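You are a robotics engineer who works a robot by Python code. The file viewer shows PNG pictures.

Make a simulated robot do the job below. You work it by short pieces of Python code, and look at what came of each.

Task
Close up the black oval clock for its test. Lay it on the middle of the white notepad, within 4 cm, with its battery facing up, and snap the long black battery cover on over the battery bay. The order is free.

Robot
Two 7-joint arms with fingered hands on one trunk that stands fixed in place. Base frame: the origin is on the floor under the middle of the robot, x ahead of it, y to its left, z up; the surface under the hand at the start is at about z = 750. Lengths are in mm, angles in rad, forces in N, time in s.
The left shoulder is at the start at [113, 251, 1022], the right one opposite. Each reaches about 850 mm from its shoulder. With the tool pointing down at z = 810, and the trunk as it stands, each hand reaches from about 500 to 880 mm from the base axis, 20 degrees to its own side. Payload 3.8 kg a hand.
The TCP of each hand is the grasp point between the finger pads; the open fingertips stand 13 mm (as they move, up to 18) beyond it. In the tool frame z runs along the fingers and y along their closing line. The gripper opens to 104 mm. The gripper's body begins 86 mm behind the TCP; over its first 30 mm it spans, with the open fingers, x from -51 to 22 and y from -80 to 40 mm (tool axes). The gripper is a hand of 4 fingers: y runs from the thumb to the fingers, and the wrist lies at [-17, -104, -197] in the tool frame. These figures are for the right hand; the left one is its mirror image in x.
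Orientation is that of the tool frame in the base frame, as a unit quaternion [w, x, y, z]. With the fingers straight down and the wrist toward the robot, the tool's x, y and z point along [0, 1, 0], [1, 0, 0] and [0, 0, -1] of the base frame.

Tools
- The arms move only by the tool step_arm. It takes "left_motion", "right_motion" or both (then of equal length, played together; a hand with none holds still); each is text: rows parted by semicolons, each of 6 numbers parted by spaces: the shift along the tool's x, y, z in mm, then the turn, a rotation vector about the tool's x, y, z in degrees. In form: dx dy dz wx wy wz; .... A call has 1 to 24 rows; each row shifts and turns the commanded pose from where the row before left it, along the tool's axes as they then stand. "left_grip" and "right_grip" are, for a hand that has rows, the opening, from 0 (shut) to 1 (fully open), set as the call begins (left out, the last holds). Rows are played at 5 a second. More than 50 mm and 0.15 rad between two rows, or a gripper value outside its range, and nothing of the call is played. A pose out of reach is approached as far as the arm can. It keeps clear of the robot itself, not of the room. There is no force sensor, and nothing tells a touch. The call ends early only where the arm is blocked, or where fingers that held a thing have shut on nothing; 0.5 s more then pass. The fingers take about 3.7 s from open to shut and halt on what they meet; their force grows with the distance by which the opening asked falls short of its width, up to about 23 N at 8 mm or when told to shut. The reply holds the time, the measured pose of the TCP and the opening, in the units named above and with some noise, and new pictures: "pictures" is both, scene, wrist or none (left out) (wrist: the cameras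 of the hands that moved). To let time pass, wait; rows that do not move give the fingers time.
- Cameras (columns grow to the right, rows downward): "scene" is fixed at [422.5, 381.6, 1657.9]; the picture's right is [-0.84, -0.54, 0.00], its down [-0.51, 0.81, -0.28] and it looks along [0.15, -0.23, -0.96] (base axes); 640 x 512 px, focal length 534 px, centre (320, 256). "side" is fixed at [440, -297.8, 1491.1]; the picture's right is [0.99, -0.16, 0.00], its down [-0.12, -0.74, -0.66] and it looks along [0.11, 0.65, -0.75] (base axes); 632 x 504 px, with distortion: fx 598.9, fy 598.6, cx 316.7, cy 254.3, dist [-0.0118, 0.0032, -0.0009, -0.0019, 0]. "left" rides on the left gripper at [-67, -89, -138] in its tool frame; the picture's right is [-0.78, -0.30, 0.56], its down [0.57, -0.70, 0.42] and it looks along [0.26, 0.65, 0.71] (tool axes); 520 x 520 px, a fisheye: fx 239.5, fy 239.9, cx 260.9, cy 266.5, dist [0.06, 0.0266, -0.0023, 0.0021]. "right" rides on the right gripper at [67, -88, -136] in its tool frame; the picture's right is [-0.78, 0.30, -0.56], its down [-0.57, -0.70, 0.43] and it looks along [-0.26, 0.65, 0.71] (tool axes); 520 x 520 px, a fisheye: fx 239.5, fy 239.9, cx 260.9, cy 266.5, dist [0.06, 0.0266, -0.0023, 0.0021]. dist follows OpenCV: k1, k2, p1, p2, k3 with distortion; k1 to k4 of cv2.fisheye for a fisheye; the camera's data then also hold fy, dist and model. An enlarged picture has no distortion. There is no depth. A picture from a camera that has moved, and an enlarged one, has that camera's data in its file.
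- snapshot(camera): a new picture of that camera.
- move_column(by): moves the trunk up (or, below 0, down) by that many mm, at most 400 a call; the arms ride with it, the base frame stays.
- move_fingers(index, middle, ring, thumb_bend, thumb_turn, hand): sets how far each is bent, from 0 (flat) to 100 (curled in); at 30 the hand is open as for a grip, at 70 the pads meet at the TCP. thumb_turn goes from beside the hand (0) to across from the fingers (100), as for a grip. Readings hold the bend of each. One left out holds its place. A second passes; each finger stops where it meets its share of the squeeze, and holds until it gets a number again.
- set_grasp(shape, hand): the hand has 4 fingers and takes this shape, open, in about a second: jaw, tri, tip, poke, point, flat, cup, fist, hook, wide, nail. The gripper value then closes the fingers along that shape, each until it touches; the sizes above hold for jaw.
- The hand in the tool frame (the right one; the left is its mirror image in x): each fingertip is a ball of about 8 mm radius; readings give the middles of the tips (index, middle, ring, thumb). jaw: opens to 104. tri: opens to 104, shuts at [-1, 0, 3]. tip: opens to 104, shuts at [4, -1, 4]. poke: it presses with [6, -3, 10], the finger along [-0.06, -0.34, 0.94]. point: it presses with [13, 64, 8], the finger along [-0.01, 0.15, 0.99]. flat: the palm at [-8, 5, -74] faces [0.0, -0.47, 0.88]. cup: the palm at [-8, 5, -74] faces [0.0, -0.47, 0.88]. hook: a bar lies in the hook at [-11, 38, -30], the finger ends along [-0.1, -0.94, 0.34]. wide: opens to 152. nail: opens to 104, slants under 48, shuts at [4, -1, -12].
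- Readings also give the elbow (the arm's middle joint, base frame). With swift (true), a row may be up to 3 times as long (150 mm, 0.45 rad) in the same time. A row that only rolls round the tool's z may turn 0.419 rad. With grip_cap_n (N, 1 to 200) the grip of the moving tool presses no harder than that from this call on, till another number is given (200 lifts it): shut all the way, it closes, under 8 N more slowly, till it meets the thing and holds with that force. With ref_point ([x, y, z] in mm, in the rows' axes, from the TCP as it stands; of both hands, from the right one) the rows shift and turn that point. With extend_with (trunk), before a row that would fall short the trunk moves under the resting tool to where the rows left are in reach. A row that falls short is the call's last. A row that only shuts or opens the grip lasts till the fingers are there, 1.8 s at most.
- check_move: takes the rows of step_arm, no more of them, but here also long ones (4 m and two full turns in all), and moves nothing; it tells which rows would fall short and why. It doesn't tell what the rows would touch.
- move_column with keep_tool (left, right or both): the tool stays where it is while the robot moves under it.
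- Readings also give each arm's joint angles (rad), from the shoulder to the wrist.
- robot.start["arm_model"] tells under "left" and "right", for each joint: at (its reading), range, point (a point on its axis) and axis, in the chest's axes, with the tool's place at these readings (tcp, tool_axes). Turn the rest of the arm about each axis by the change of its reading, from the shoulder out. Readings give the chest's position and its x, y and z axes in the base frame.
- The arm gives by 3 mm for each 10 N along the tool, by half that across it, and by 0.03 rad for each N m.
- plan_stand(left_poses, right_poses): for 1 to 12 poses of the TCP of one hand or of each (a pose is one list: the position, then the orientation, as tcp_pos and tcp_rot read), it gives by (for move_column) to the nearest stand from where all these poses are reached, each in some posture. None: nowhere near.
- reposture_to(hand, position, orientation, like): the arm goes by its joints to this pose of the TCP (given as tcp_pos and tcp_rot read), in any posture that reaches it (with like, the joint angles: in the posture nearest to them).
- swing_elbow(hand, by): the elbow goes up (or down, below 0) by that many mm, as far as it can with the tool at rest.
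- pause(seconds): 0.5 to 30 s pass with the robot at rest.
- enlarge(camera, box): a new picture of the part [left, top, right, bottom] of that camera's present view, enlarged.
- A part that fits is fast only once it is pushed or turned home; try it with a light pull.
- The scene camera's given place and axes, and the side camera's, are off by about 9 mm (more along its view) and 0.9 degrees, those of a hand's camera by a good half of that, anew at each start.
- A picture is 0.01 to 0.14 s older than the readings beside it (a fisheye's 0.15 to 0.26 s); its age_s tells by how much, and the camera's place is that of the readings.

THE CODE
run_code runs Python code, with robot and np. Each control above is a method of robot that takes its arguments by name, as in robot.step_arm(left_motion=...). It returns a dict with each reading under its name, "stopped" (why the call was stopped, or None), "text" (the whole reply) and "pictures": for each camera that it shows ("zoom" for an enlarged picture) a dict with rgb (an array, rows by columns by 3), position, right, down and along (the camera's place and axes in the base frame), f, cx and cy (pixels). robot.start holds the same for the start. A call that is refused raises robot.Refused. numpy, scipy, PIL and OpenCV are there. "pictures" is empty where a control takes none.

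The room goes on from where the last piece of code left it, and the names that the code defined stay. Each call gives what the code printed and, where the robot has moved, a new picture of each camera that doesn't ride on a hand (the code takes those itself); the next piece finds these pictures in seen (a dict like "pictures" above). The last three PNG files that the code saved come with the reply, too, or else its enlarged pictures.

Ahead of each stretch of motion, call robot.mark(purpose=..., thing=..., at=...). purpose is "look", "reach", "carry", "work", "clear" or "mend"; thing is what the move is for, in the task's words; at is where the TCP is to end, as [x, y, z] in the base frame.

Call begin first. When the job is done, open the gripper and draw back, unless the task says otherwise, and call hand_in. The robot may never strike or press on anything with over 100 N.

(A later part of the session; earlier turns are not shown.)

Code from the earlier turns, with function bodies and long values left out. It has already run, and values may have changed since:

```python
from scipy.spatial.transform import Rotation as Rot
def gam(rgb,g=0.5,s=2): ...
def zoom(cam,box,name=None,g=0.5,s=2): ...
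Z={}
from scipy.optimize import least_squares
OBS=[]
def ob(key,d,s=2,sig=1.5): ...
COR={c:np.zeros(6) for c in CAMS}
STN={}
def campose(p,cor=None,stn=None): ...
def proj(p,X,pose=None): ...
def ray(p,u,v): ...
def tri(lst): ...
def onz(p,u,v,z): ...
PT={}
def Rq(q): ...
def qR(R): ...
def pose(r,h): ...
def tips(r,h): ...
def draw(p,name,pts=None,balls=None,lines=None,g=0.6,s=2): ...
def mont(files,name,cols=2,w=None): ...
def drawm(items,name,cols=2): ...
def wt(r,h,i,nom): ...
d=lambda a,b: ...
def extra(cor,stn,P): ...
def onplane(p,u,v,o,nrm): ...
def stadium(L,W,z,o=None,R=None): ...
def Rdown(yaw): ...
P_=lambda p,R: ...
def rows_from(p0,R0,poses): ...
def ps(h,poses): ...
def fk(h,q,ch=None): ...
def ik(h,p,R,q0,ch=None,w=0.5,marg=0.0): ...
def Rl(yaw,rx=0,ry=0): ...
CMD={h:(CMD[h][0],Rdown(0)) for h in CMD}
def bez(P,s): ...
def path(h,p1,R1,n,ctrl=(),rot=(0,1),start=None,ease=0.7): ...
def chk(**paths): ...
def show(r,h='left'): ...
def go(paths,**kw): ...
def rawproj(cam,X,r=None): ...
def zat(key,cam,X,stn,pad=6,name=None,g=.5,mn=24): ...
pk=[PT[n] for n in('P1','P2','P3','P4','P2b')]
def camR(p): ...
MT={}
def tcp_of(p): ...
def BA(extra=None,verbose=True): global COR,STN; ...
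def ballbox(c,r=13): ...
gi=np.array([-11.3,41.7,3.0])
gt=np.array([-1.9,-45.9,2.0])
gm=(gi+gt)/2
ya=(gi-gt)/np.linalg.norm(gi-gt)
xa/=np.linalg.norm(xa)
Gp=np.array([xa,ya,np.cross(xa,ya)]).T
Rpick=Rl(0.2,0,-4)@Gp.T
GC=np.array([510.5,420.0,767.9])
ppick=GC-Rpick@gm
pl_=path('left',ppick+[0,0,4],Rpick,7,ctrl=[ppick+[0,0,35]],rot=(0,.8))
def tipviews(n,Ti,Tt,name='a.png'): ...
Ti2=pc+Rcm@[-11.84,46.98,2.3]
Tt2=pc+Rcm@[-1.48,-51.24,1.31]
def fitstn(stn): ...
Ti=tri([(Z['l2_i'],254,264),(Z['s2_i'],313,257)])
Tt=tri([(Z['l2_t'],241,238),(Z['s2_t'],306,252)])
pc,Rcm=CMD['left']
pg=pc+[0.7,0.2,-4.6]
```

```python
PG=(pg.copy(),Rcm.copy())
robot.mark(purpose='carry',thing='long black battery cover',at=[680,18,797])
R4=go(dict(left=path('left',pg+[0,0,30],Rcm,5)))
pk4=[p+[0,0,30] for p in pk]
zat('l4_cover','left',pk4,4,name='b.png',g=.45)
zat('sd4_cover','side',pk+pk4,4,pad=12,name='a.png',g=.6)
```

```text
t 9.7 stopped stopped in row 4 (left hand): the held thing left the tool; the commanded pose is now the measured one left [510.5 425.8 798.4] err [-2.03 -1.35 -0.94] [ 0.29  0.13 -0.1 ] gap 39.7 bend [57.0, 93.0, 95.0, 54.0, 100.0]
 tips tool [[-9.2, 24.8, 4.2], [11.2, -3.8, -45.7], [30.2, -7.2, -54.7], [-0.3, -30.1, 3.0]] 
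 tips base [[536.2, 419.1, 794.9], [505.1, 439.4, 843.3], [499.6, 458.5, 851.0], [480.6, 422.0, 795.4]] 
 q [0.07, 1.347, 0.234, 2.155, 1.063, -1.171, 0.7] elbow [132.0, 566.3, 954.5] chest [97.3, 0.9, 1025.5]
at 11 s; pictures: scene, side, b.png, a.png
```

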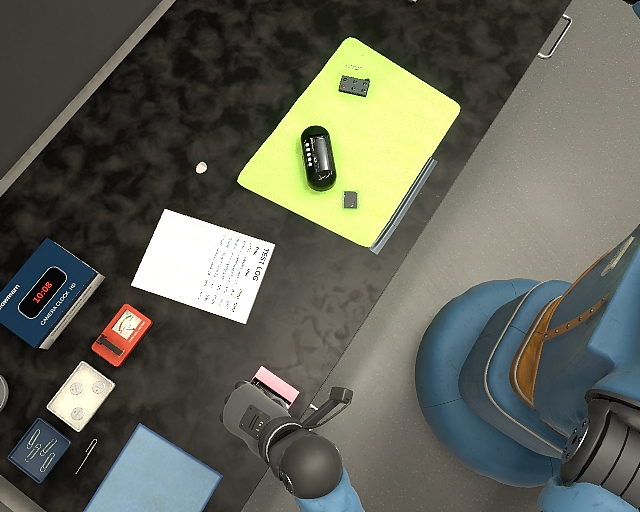

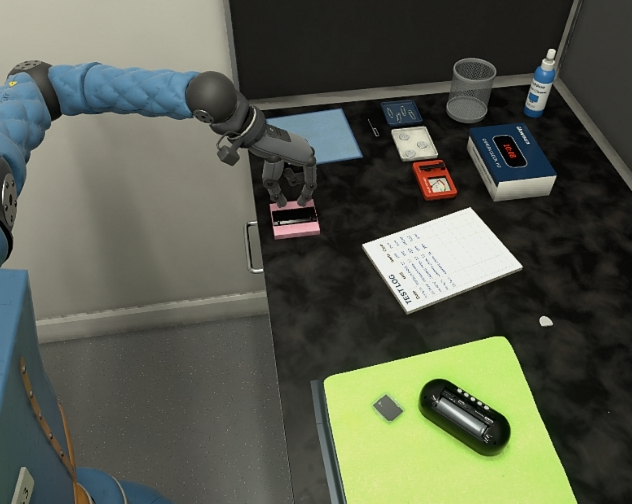

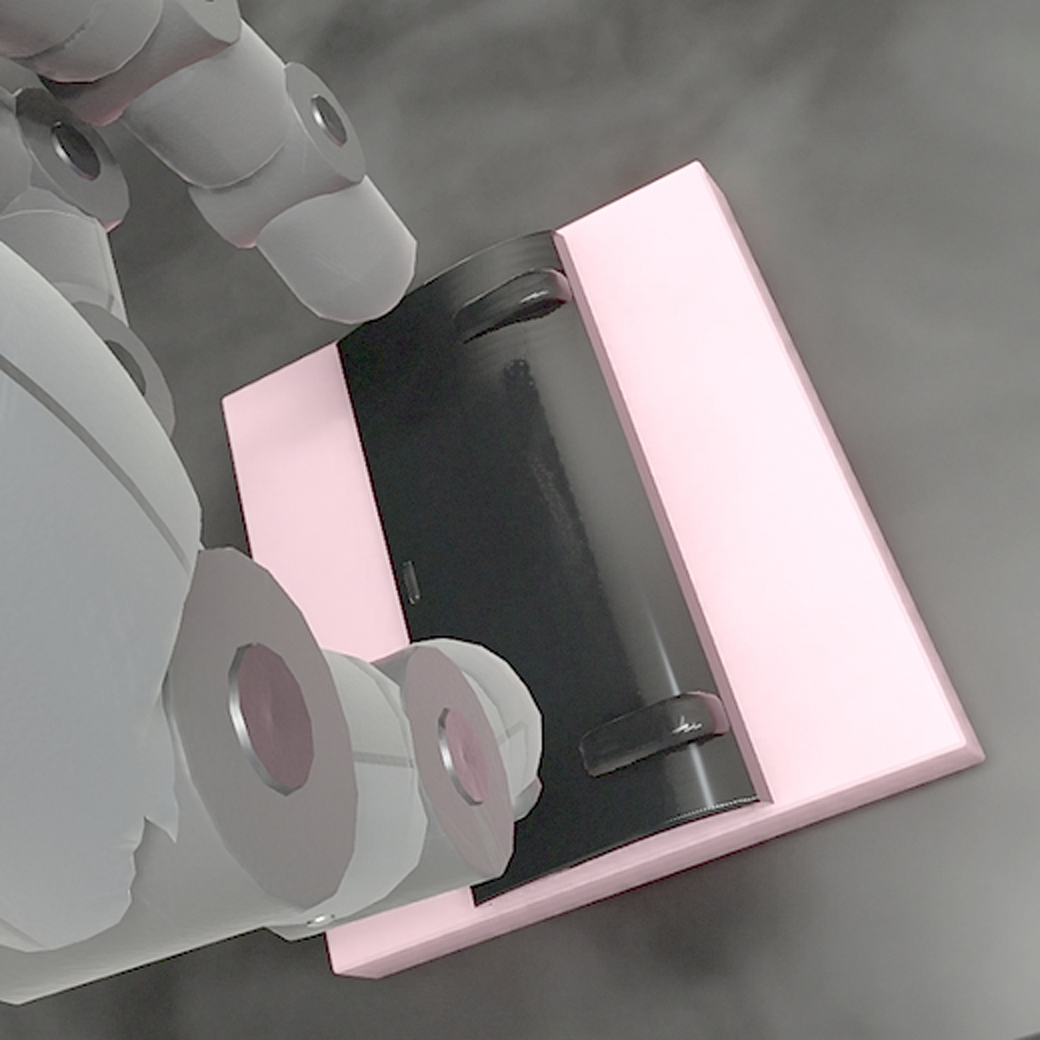

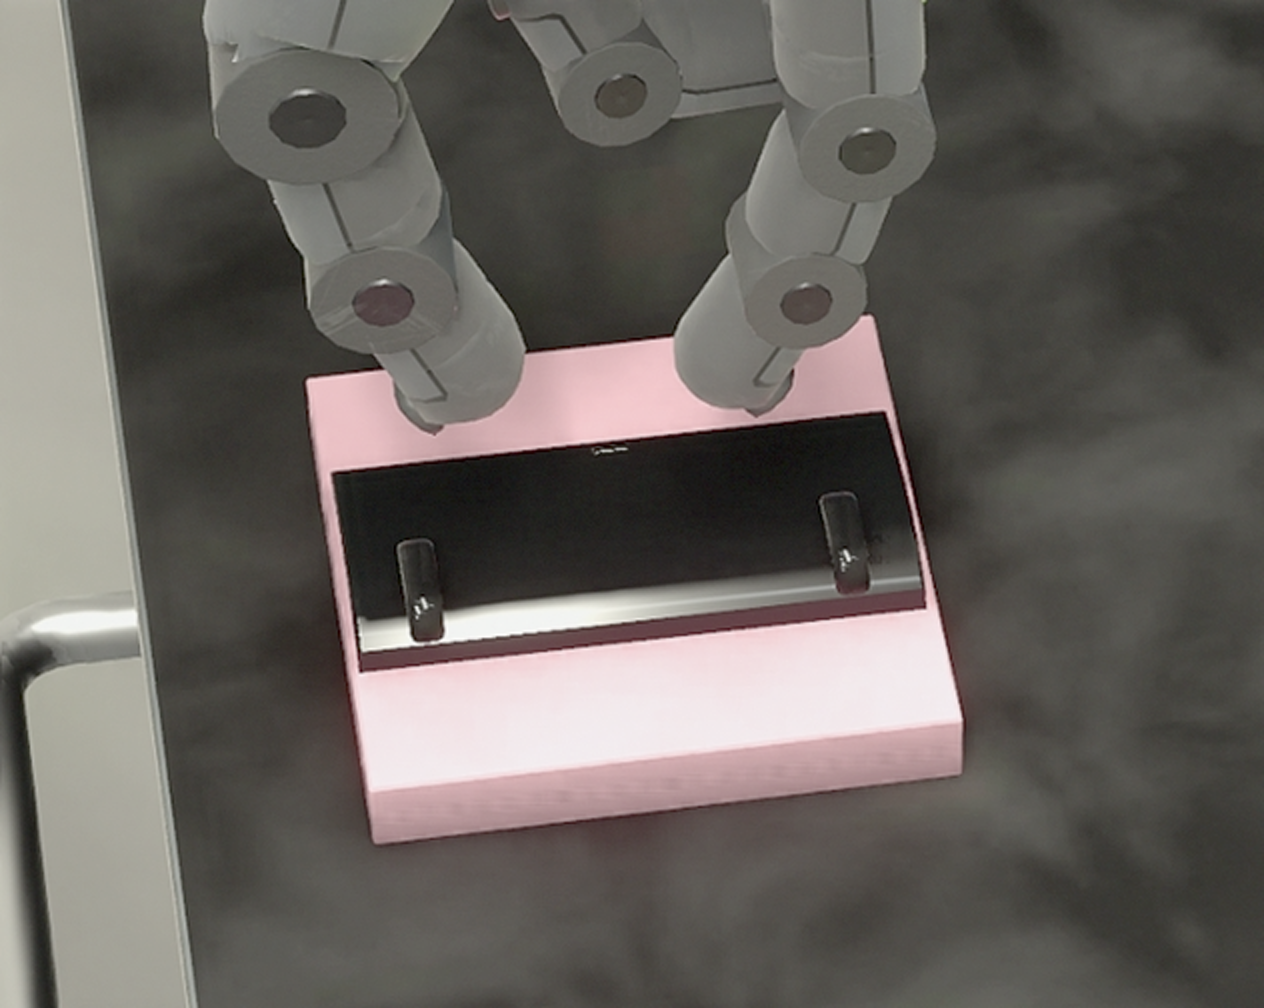

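```python
ob('l3_cover',dict(P1=(608,37),P2=(892,668),P2b=(916,688),C1=(450,116),C2=(673,738),C4=(214,245)),sig=3)
ob('l3_pad',dict(N1=(349,327),N2=(951,345),N3=(383,843),N4=(35,627),G1=(349,347),G2=(822,371),G3=(355,784),G4=(66,618)))
fitstn('left3')
Ti=tri([(Z['l3_cover'],301/2,140/2),(Z['sd3_cover'],960/2,370/2)]);Tt=tri([(Z['l3_cover'],478/2,875/2),(Z['sd3_cover'],267/2,440/2)])
print(Ti,Tt,np.linalg.norm(Ti-Tt))
draw(Z['l3_cover'],'a.png',balls=[Ti,Tt],g=.45);draw(Z['sd3_cover'],'b.png',balls=[Ti,Tt])
for n,uv in dict(C1=(926,606),C2=(361,672),C3=(331,472),C4=(885,411),P1=(963,719),P2=(369,790),P3=(306,379),P4=(874,315)).items():
    print(n,onz(Z['sd4_cover'],uv[0]/2,uv[1]/2,PT[n][2])-PT[n])
print(R4['text'])
```

```text
left3 [-0.15  0.6  -0.85] [-0.15  0.02  0.07] res [-0.4 -0.5  0.2 -0.1  0.7  0.3  0.1  1.3 -0.7 -1.1 -1.   0.2  0.1 -0.1  0.7 -0.2 -0.   0.1 -0.2  0.3  0.4  0.  -0.6  0.4  1.  -0.4 -0.7  0.4]
[552.03 420.77 767.13] [467.41 422.29 767.84] 84.63675735768125
C1 [-0.63 -1.17  0.  ]
C2 [-0.3   0.08  0.  ]
C3 [-0.04  0.39  0.  ]
C4 [-0.13 -0.16  0.  ]
P1 [0.2  0.04 0.  ]
P2 [-0.1  -0.08  0.  ]
P3 [-0.05 -0.01  0.  ]
P4 [ 0.28 -0.24  0.  ]
time_s: 9.7
left_tcp_pos: [510.5, 425.8, 798.4]
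left_tcp_rot: [0.025, 0.667, 0.744, -0.021]
left_finger_gap: 39.7
left_shape: tip
left_bend: [57.0, 93.0, 95.0, 54.0, 100.0]
left_fingertips: [[-9.2, 24.8, 4.2], [11.2, -3.8, -45.7], [30.2, -7.2, -54.7], [-0.3, -30.1, 3.0]]
left_joint angles: [0.07, 1.347, 0.234, 2.155, 1.063, -1.171, 0.7]
left_elbow: [132.0, 566.3, 954.5]
right_tcp_pos: [697.5, -275.8, 906.3]
right_tcp_rot: [-0.001, 0.462, 0.887, 0.0]
right_finger_gap: 103.6
right_shape: jaw
right_bend: [30.0, 30.0, 30.0, 30.0, 98.0]
right_fingertips: [[12.3, 59.8, 3.7], [-10.9, 60.6, 4.4], [-34.8, 59.7, -0.2], [-0.3, -59.6, 1.0]]
right_joint angles: [1.567, 0.723, -0.841, 1.356, 1.309, -1.414, -0.119]
right_elbow: [365.0, -446.4, 979.5]
left joints allow a turn about the tool's z of: [3.491, -2.269]
trunk travel left (down, up): [-176.0, 580.0]
chest position: [97.3, 0.9, 1025.5]
chest axes: [[0.9674, -0.0001, -0.2532], [0.0, 1.0, -0.0004], [0.2532, 0.0004, 0.9674]]
stopped in row 4 (left hand): the held thing left the tool; the commanded pose is now the measured one
at 11 s; pictures: a.png, b.png
```

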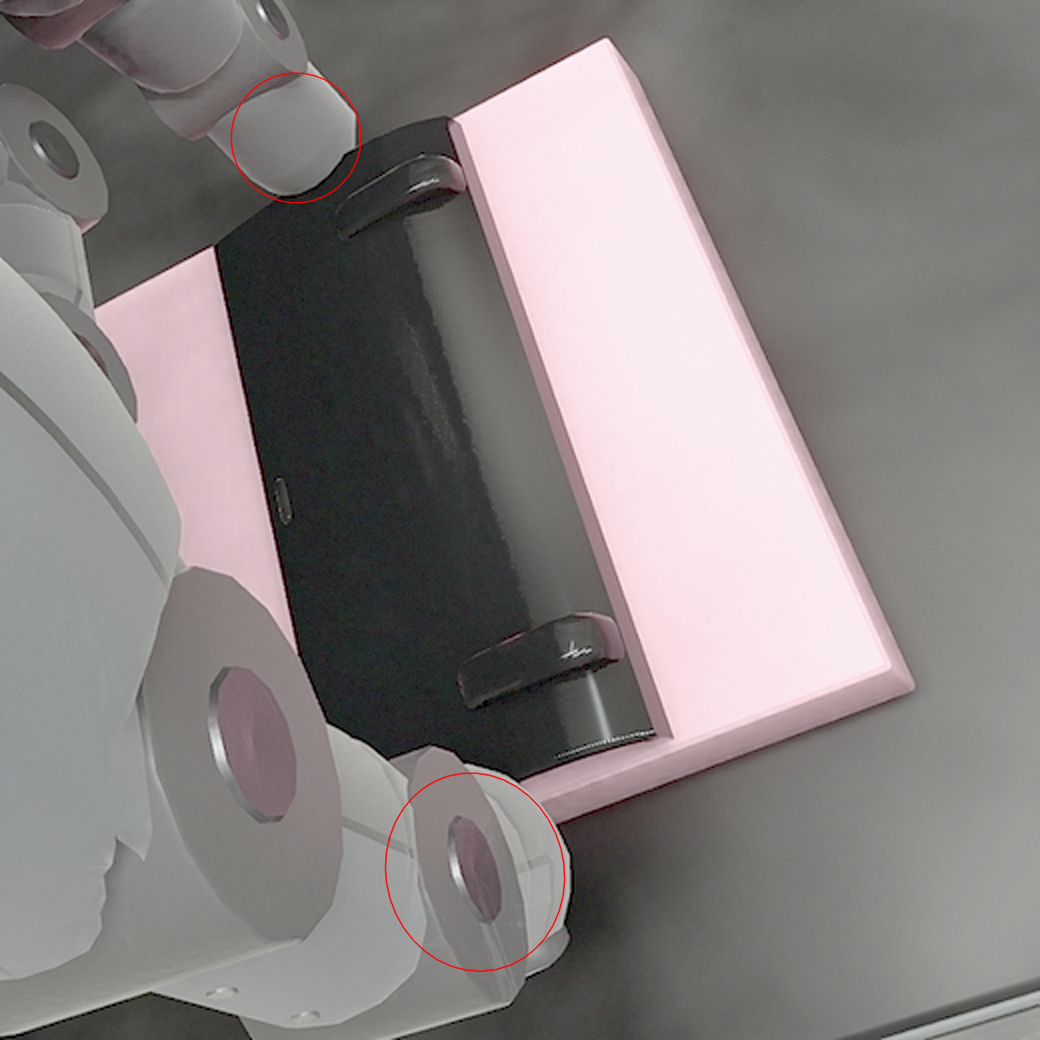

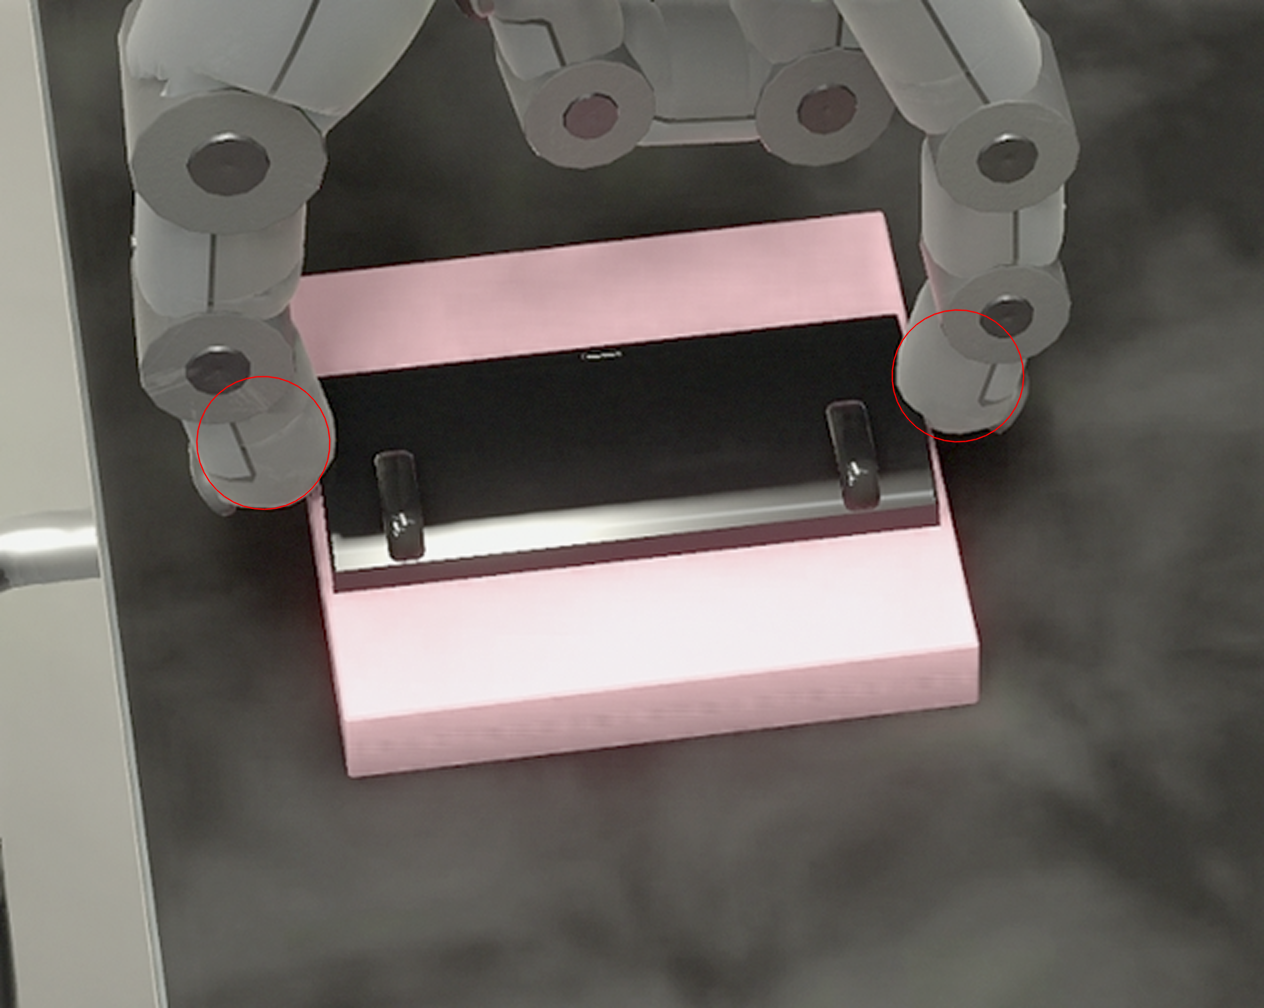

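```python
qL=np.array(R4['left_joint angles'])
q=qL
for y in(20,40,60,80,96,102):
    q,e,m,el=ik('left',np.array([510,420,780]),Rl(y),q);print(y,q,round(e,1),m.argmin(),round(m.min(),2),el)
q=qL
for y in(-20,-50,-80):
    q,e,m,el=ik('left',np.array([510,420,780]),Rl(y),q);print(y,q,round(e,1),m.argmin(),round(m.min(),2),el)
for seq in([([510,420,790],Rl(100)),([510,420,760],Rl(100)),([510,420,820],Rl(100)),([679,19,830],Rl(52)),([679,19,785],Rl(52)),([679,19,775],Rl(42)),([700,150,830],Rl(42)),([733,297,780],Rl(42))],
           [([510,420,790],Rl(-80)),([510,420,760],Rl(-80)),([510,420,820],Rl(-80)),([679,19,830],Rl(-128)),([679,19,785],Rl(-128))]):
    print(robot.check_move(left_motion=rows_from(*CMD['left'],seq))['text'])
p=robot.snapshot(camera='left')['pictures']['left'];p['cam']='left';print(tcp_of(p)[0],CMD['left'][0])
```

```text
20 [ 0.91  1.48 -0.77  2.21  0.85 -1.23  1.17] 0.0 3 0.31 [160.49 569.77 994.33]
40 [ 1.61  1.4  -1.5   2.21  0.81 -1.47  1.59] 0.0 3 0.3 [ 196.42  563.08 1006.26]
60 [ 1.91  1.26 -1.83  2.16  0.9  -1.66  1.97] 0.0 5 0.34 [ 237.51  549.41 1025.83]
80 [ 2.08  1.12 -2.04  2.05  1.09 -1.76  2.32] 0.0 5 0.25 [ 275.1   529.17 1051.76]
96 [ 2.14  1.02 -2.13  1.94  1.28 -1.8   2.56] 0.0 5 0.21 [ 298.74  511.59 1067.99]
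102 [ 2.16  0.98 -2.15  1.9   1.35 -1.8   2.64] 0.0 5 0.2 [ 306.05  505.34 1072.56]
-20 [ 0.08  1.46  0.1   2.02  1.37 -0.91  0.11] 0.0 3 0.49 [135.94 571.61 985.34]
-50 [-0.44  1.72  0.45  1.8   2.11 -0.8  -0.82] 0.0 0 0.72 [ 172.25  567.49 1053.05]
-80 [-0.74  1.89  0.67  1.55  2.45 -1.09 -1.49] 0.0 4 0.41 [ 224.9   550.84 1068.42]
every row is in reach
left fingertips at the last pose, as now bent (base frame): [[741.0, 295.0, 772.0], [721.0, 301.0, 823.0], [706.0, 313.0, 832.0], [720.0, 285.0, 774.0]]
left hand would fall short: row 4, 5 (row 4: the arm is stretched; short by 50.0 mm and 0.087 rad; the last pose is in reach with the trunk moved by -100.0 mm; with extend_with the robot looks for a place from which the rows are in reach)
left fingertips at the last pose, as now bent (base frame): [[667.0, 16.0, 777.0], [688.0, 13.0, 828.0], [704.0, 4.0, 836.0], [686.0, 29.0, 779.0]]
[510.76 425.34 797.34] [512.53 427.15 799.34]
at 11 s; pictures: scene, side
```

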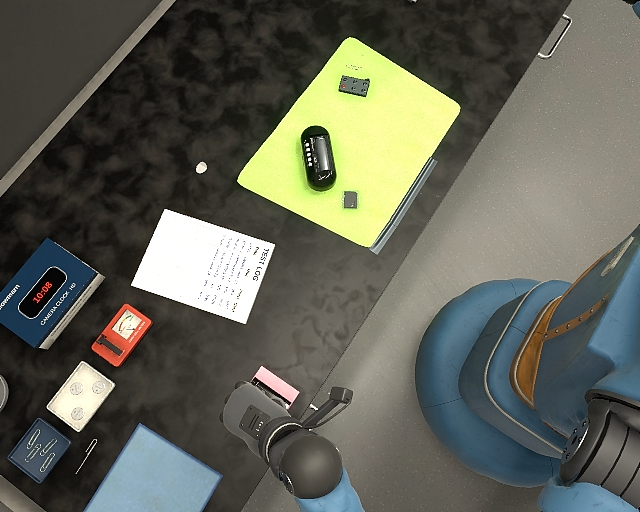

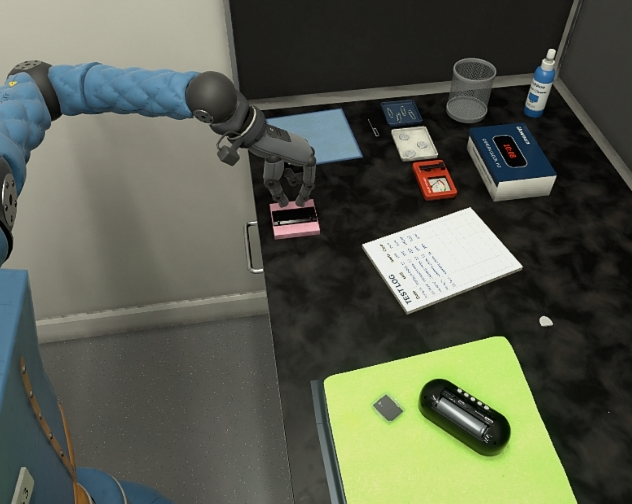

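```python
CMD['left']=(np.array([512.5,427.1,798.3]),CMD['left'][1])
Rn=Rl(99)
nm=np.array([-5.8,-2.5,0])
pn=np.array([510.5,420.3,786])-Rn@nm
pl_=path('left',pn,Rn,15,ease=.35)
if chk(left=pl_):
    robot.mark(purpose='mend',thing='long black battery cover',at=[float(round(pn[0])),float(round(pn[1])),768.])
    r=robot.set_grasp(shape='nail',hand='left');show(r)
    R5=go(dict(left=pl_),left_grip=0.43)
    T5=tips(R5,'left')
    zat('l5_cover','left',pk+ballbox(T5[0])+ballbox(T5[3]),5,name='a.png',g=.45)
    zat('sd5_cover','side',pk+ballbox(T5[0])+ballbox(T5[3]),5,pad=12,name='b.png',g=.6)
    zat('r5_cover','right',pk+ballbox(T5[0])+ballbox(T5[3]),5,pad=4,name='c.png',g=.6)
```

```text
left 15 max 1.4 0.145
every row is in reach
left fingertips at the last pose, as now bent (base frame): [[509.0, 429.0, 780.0], [493.0, 415.0, 831.0], [474.0, 409.0, 839.0], [505.0, 406.0, 782.0]]
t 11.8 stopped None left [510.4 425.9 798.1] err [-2.1 -1.2 -0.2] [-0.03  0.12 -0.03] gap 93.3 bend [33.0, 93.0, 95.0, 35.0, 98.0]
 tips tool [[-11.7, 54.2, 4.0], [11.2, -3.8, -45.7], [30.2, -7.2, -54.7], [0.6, -58.2, 1.7]] 
 tips base [[565.6, 420.0, 795.0], [505.0, 439.8, 842.9], [499.4, 458.9, 850.5], [452.5, 420.0, 796.3]] 
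 q [0.068, 1.346, 0.234, 2.155, 1.063, -1.171, 0.7] elbow [130.7, 567.7, 952.9] chest [97.3, 1.0, 1025.5]
t 16.1 stopped None left [503.7 420.8 784.4] err [-0.68 -1.06 -1.6 ] [-0.01  0.11 -0.17] gap 44.8 bend [63.0, 93.0, 95.0, 41.0, 100.0]
 tips tool [[-9.7, 29.6, -12.1], [11.0, -3.4, -45.7], [30.2, -7.2, -54.7], [-1.0, -31.1, -13.0]] 
 tips base [[508.8, 451.5, 796.5], [493.4, 415.8, 830.1], [475.1, 409.1, 839.2], [509.5, 390.2, 797.4]] 
 q [1.803, 1.094, -1.667, 1.967, 1.166, -2.018, 2.538] elbow [287.7, 523.3, 1017.0] chest [98.7, -0.0, 1025.6]
at 16 s; pictures: scene, side, a.png, b.png, c.png
```

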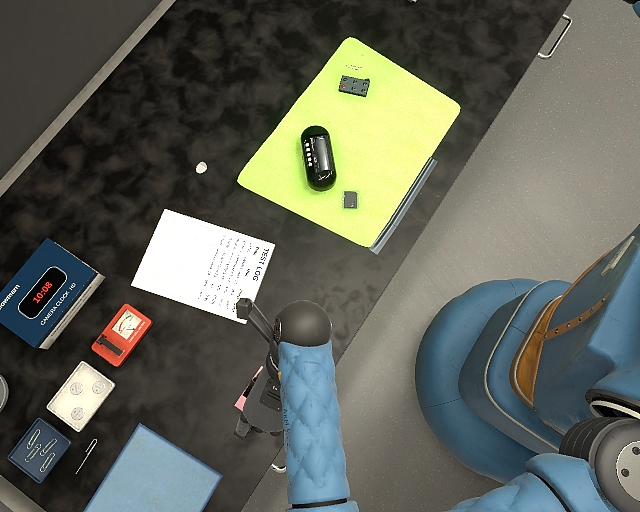

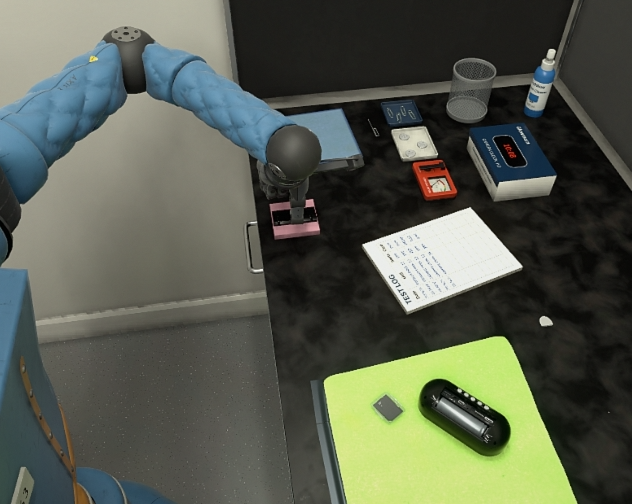

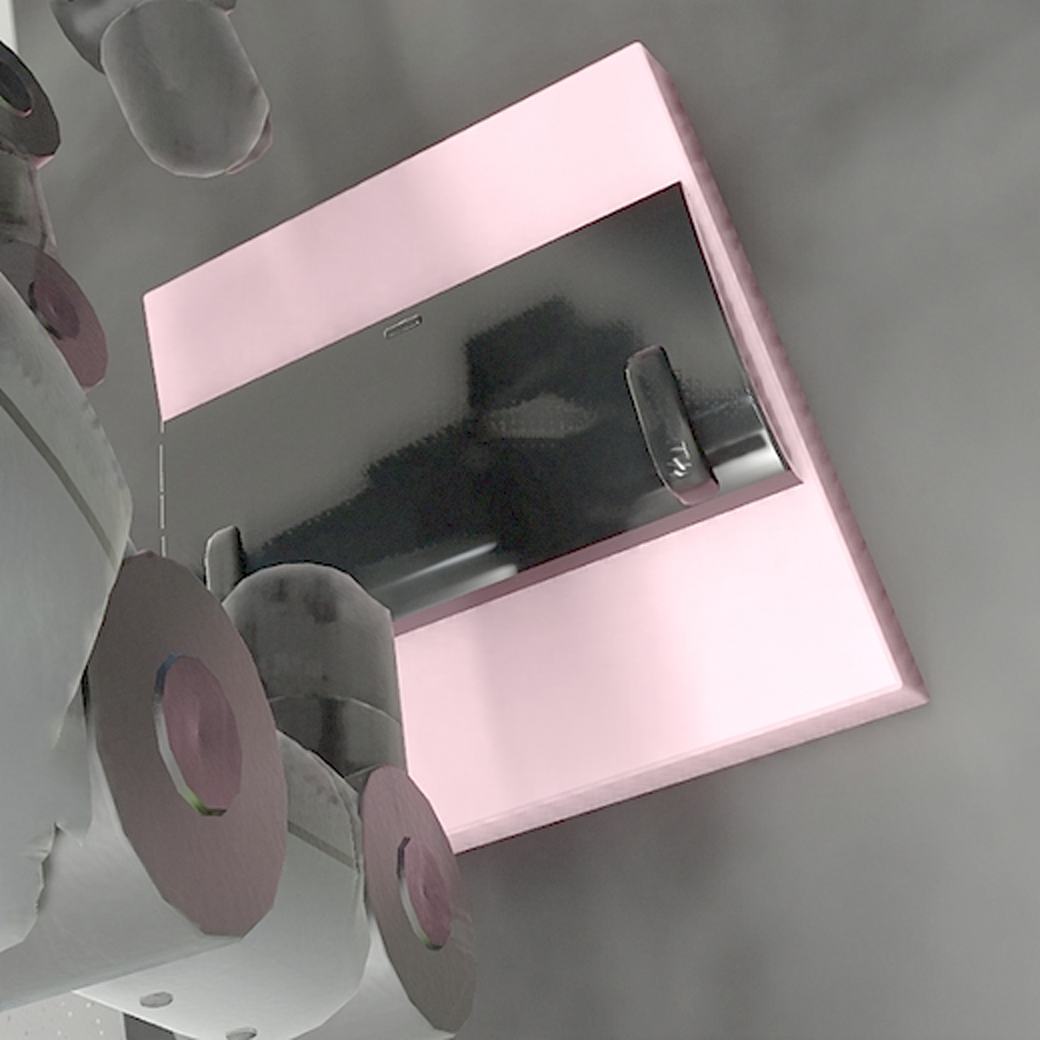

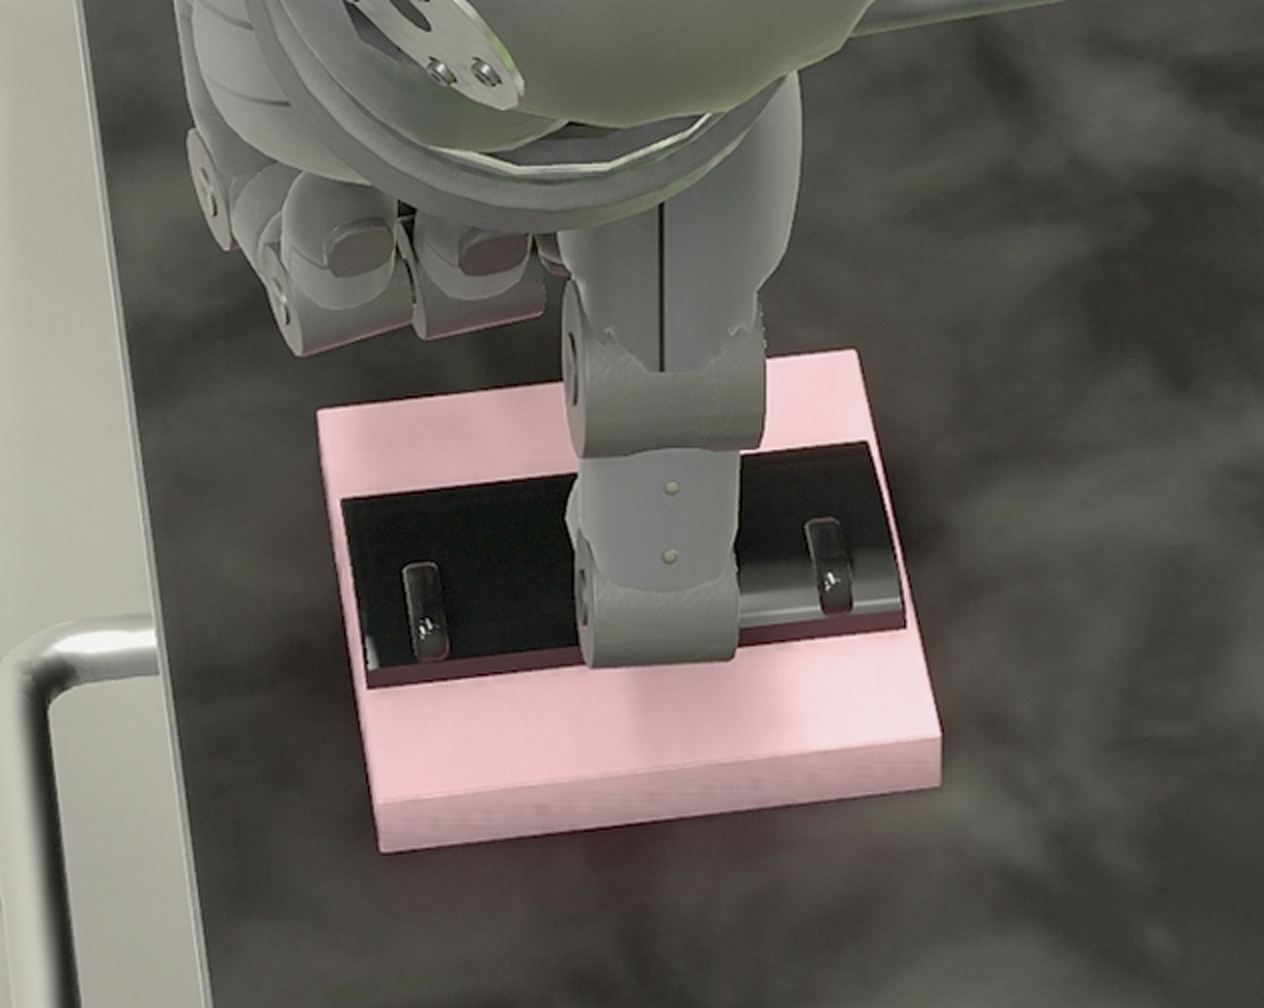

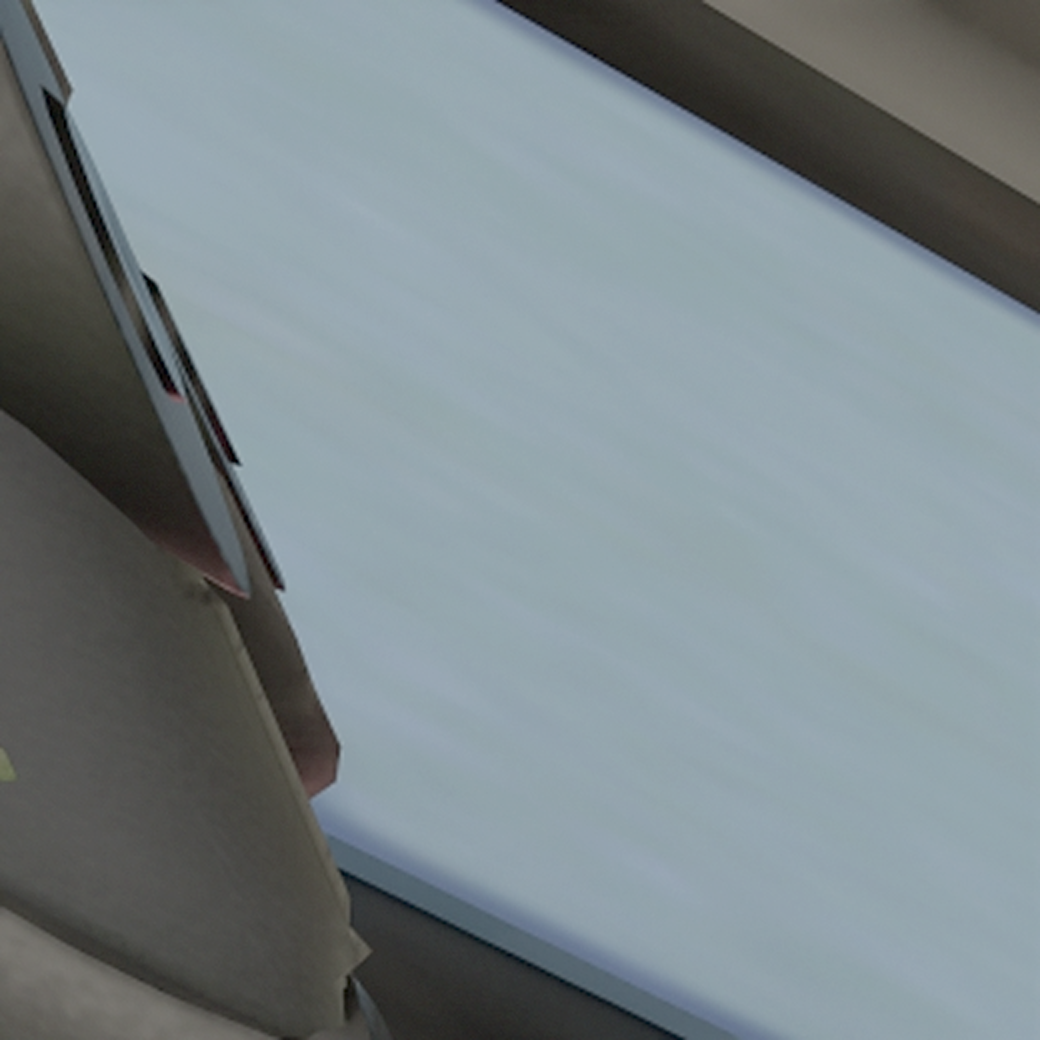

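```python
ob('l5_cover',dict(P4=(639,40),P1=(903,684),P3=(142,297),C4=(681,182),C3=(162,421),C1=(803,483)),sig=3)
PT['P1b']=PT['P1']-[0,0,10.2];ob('l5_cover',dict(P1b=(930,701)),sig=4)
fitstn('left5')
def tcp_true(p):
    h=p['cam'];t,R=campose(p);c=COR[h]
    Rn_=R@Rot.from_rotvec(c[3:]).as_matrix().T;tn=t-Rn_@c[:3]
    Rt=Rn_@MT[h][1].T;return tn-Rt@MT[h][0],Rt
for k,c in(('l1_cover',(np.array([508,421,830]),Rl(-5,0,4))),('l2_cover',(ppick+[0,0,4],Rpick)),('l3_cover',PG),('l5_cover',CMD['left'])):
    t,R=tcp_true(Z[k]);print(k,t-c[0],np.degrees(Rot.from_matrix(R@c[1].T).as_rotvec()))
t,R=tcp_true(Z['l5_cover']);T=t+np.array(R5['left_fingertips'])@R.T;print(T)
draw(Z['l5_cover'],'a.png',balls=T[[0,3]],g=.45);draw(Z['sd5_cover'],'b.png',balls=T[[0,3]])
zat('sc5','scene',pk+ballbox(T[0])+ballbox(T[3]),5,pad=8);draw(Z['sc5'],'c.png',balls=T[[0,3]])
```

```text
left5 [-1.    1.85 -1.31] [-0.17 -0.06 -0.04] res [-0.3  0.4 -0.2  1.5 -0.2 -0.2 -0.2 -0.5  0.3  1.1  0.2 -3.5  0.2  0.4]
l1_cover [-1.83 -0.82  2.06] [-0.27  0.17 -0.04]
l2_cover [-2.34 -0.81  2.9 ] [-0.05  0.26 -0.15]
l3_cover [-2.49 -0.3   1.81] [-0.03  0.26 -0.19]
l5_cover [-0.98 -1.11  0.62] [-0.13  0.04 -0.08]
[[508.4  451.52 798.64]
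 [493.09 415.78 832.33]
 [474.71 409.07 841.36]
 [509.22 390.21 799.68]]
at 16 s; pictures: a.png, b.png, c.png
```

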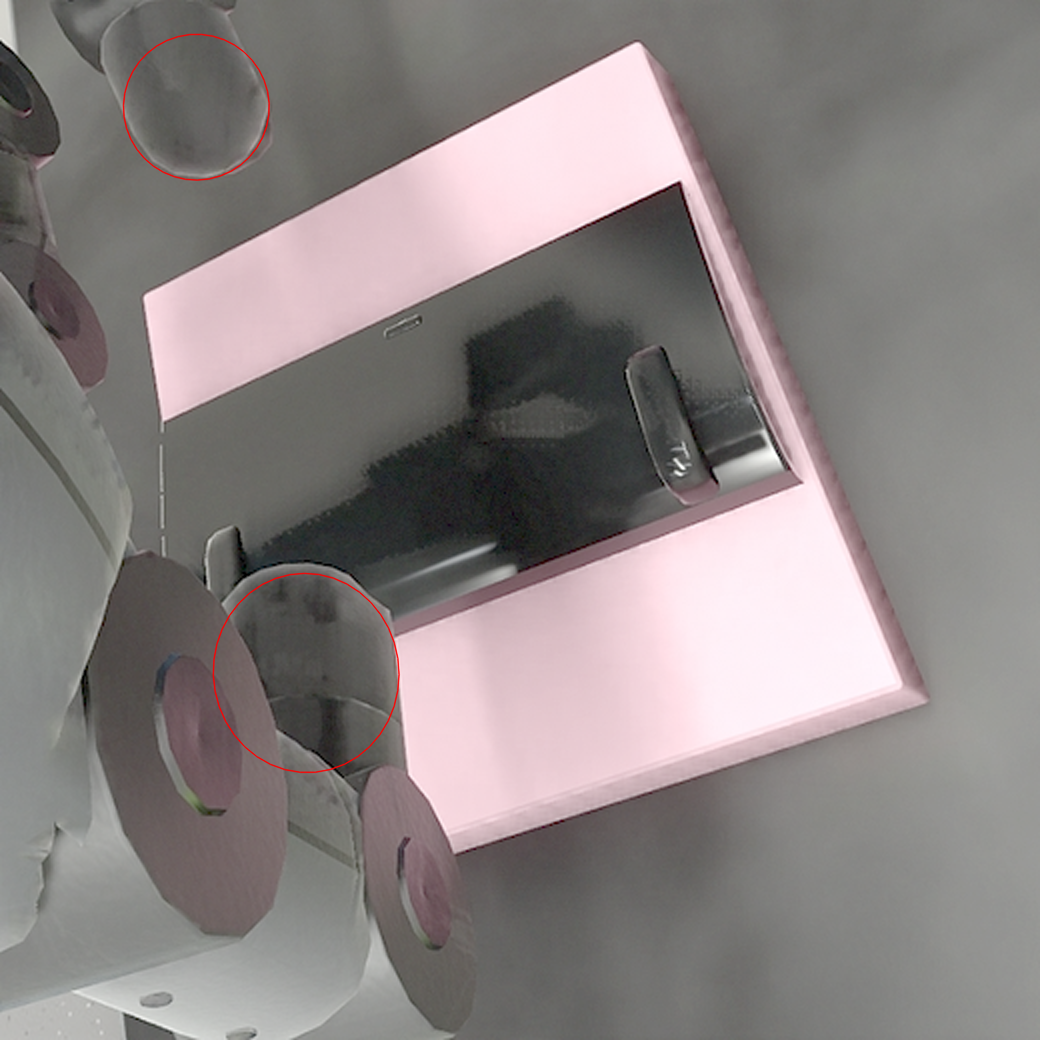

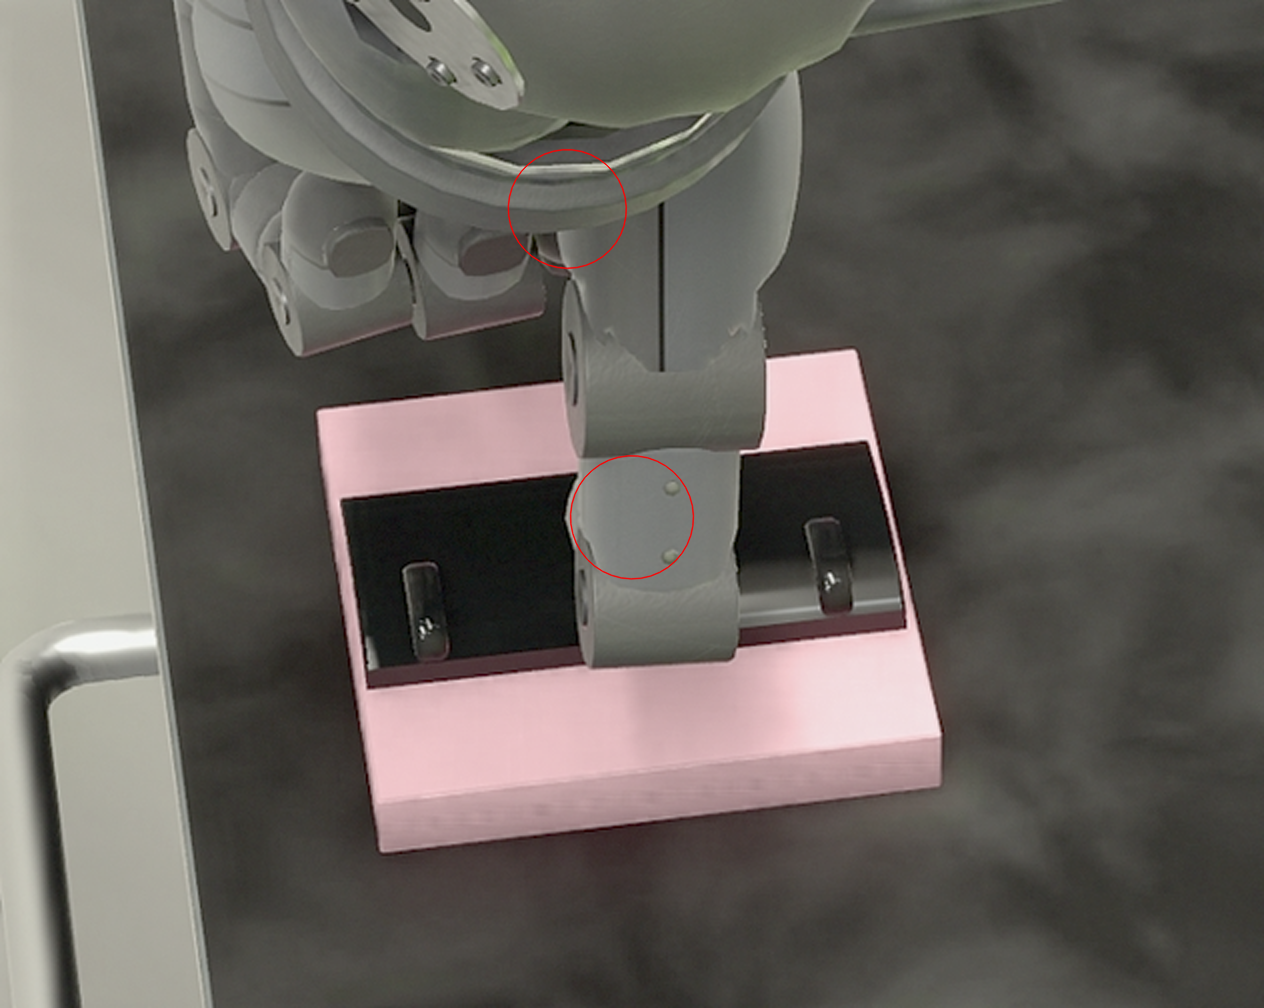

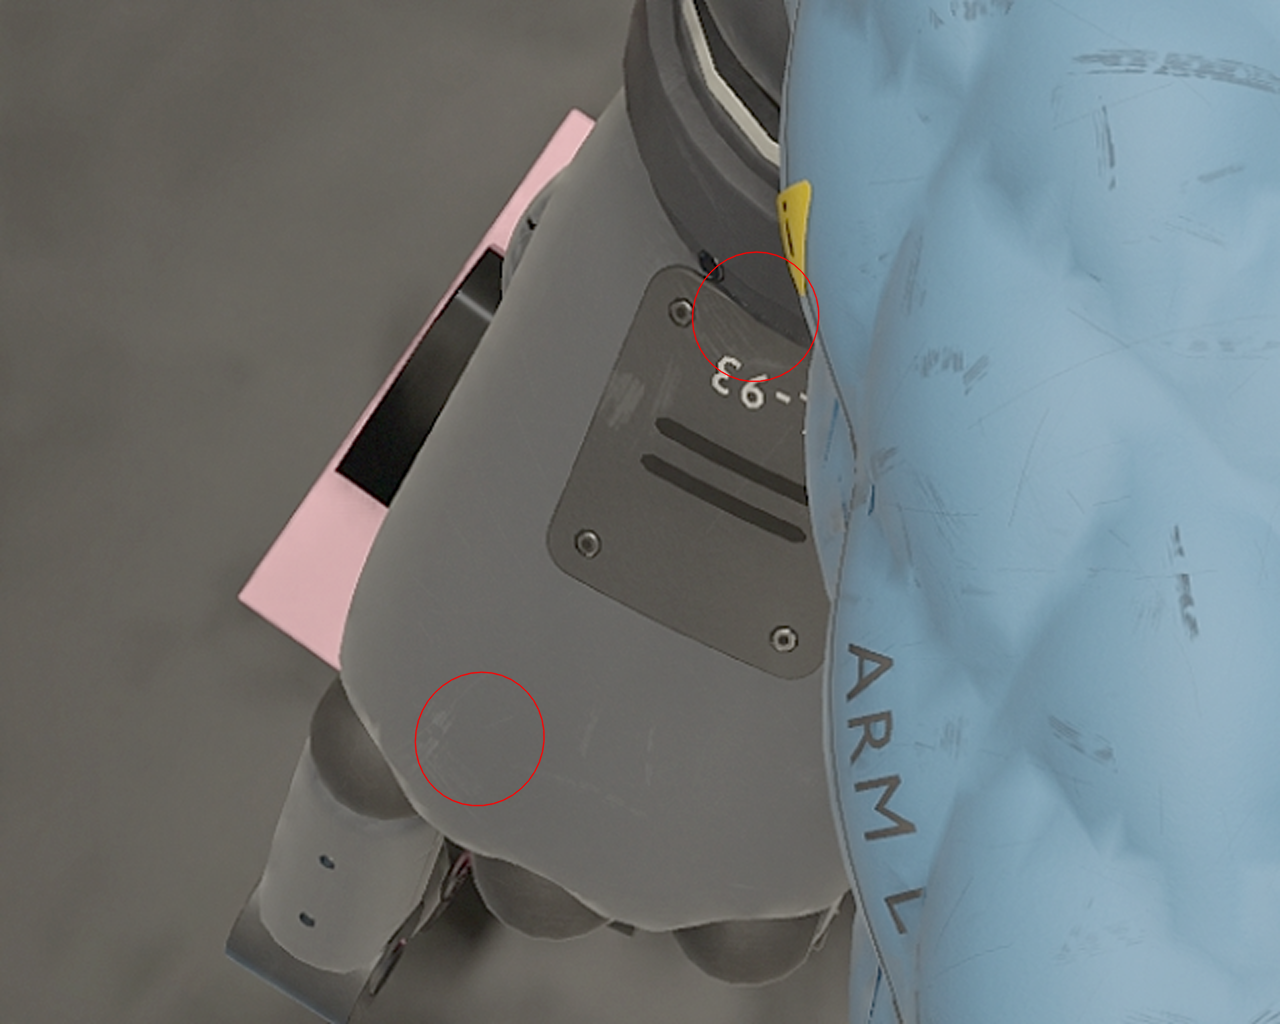

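```python
pc,Rcm=CMD['left']
pg=pc+[1.6,-0.5,-29.7]
pl_=path('left',pg,Rcm,5)
if chk(left=pl_):
    go(dict(left=pl_))
    zat('l6a','left',pk,'6a',name='c.png',g=.45)
    R6=go(dict(left=[(pg,Rcm)]),left_grip=0.0,grip_cap_n=5)
    zat('l6_cover','left',pk,6,name='a.png',g=.45)
    zat('sd6_cover','side',pk,6,pad=12,name='b.png',g=.6)
```

```text
left 5 max 9.8 0.0
every row is in reach
left fingertips at the last pose, as now bent (base frame): [[510.0, 451.0, 768.0], [494.0, 416.0, 802.0], [476.0, 409.0, 810.0], [510.0, 390.0, 768.0]]
t 17.4 stopped None left [505.3 419.3 756.1] err [-0.68 -2.06 -0.2 ] [-0.01  0.11 -0.17] gap 44.8 bend [63.0, 93.0, 95.0, 41.0, 100.0]
 tips tool [[-9.7, 29.6, -12.1], [11.0, -3.4, -45.7], [30.2, -7.2, -54.7], [-1.0, -31.1, -13.0]] 
 tips base [[510.4, 450.0, 768.2], [495.0, 414.3, 801.8], [476.7, 407.6, 810.9], [511.1, 388.7, 769.1]] 
 q [1.826, 1.075, -1.784, 1.951, 1.159, -1.93, 2.581] elbow [291.1, 521.8, 1016.4] chest [99.1, 0.6, 1024.9]
t 18.9 stopped None left [505.4 419.1 756.4] err [-0.58 -2.26  0.1 ] [ 0.11  0.12 -0.17] gap 28.8 bend [71.0, 96.0, 98.0, 50.0, 100.0]
 tips tool [[-8.8, 21.0, -11.8], [11.2, -3.2, -50.4], [30.1, -6.5, -58.0], [-1.4, -24.0, -13.0]] 
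 tips base [[510.9, 441.2, 768.2], [494.9, 414.1, 806.8], [476.8, 407.9, 814.4], [510.5, 395.6, 769.3]] 
 q [1.826, 1.075, -1.782, 1.951, 1.159, -1.93, 2.58] elbow [291.1, 521.8, 1016.4] chest [99.1, 0.5, 1024.9]
at 19 s; pictures: scene, side, c.png, a.png, b.png
```

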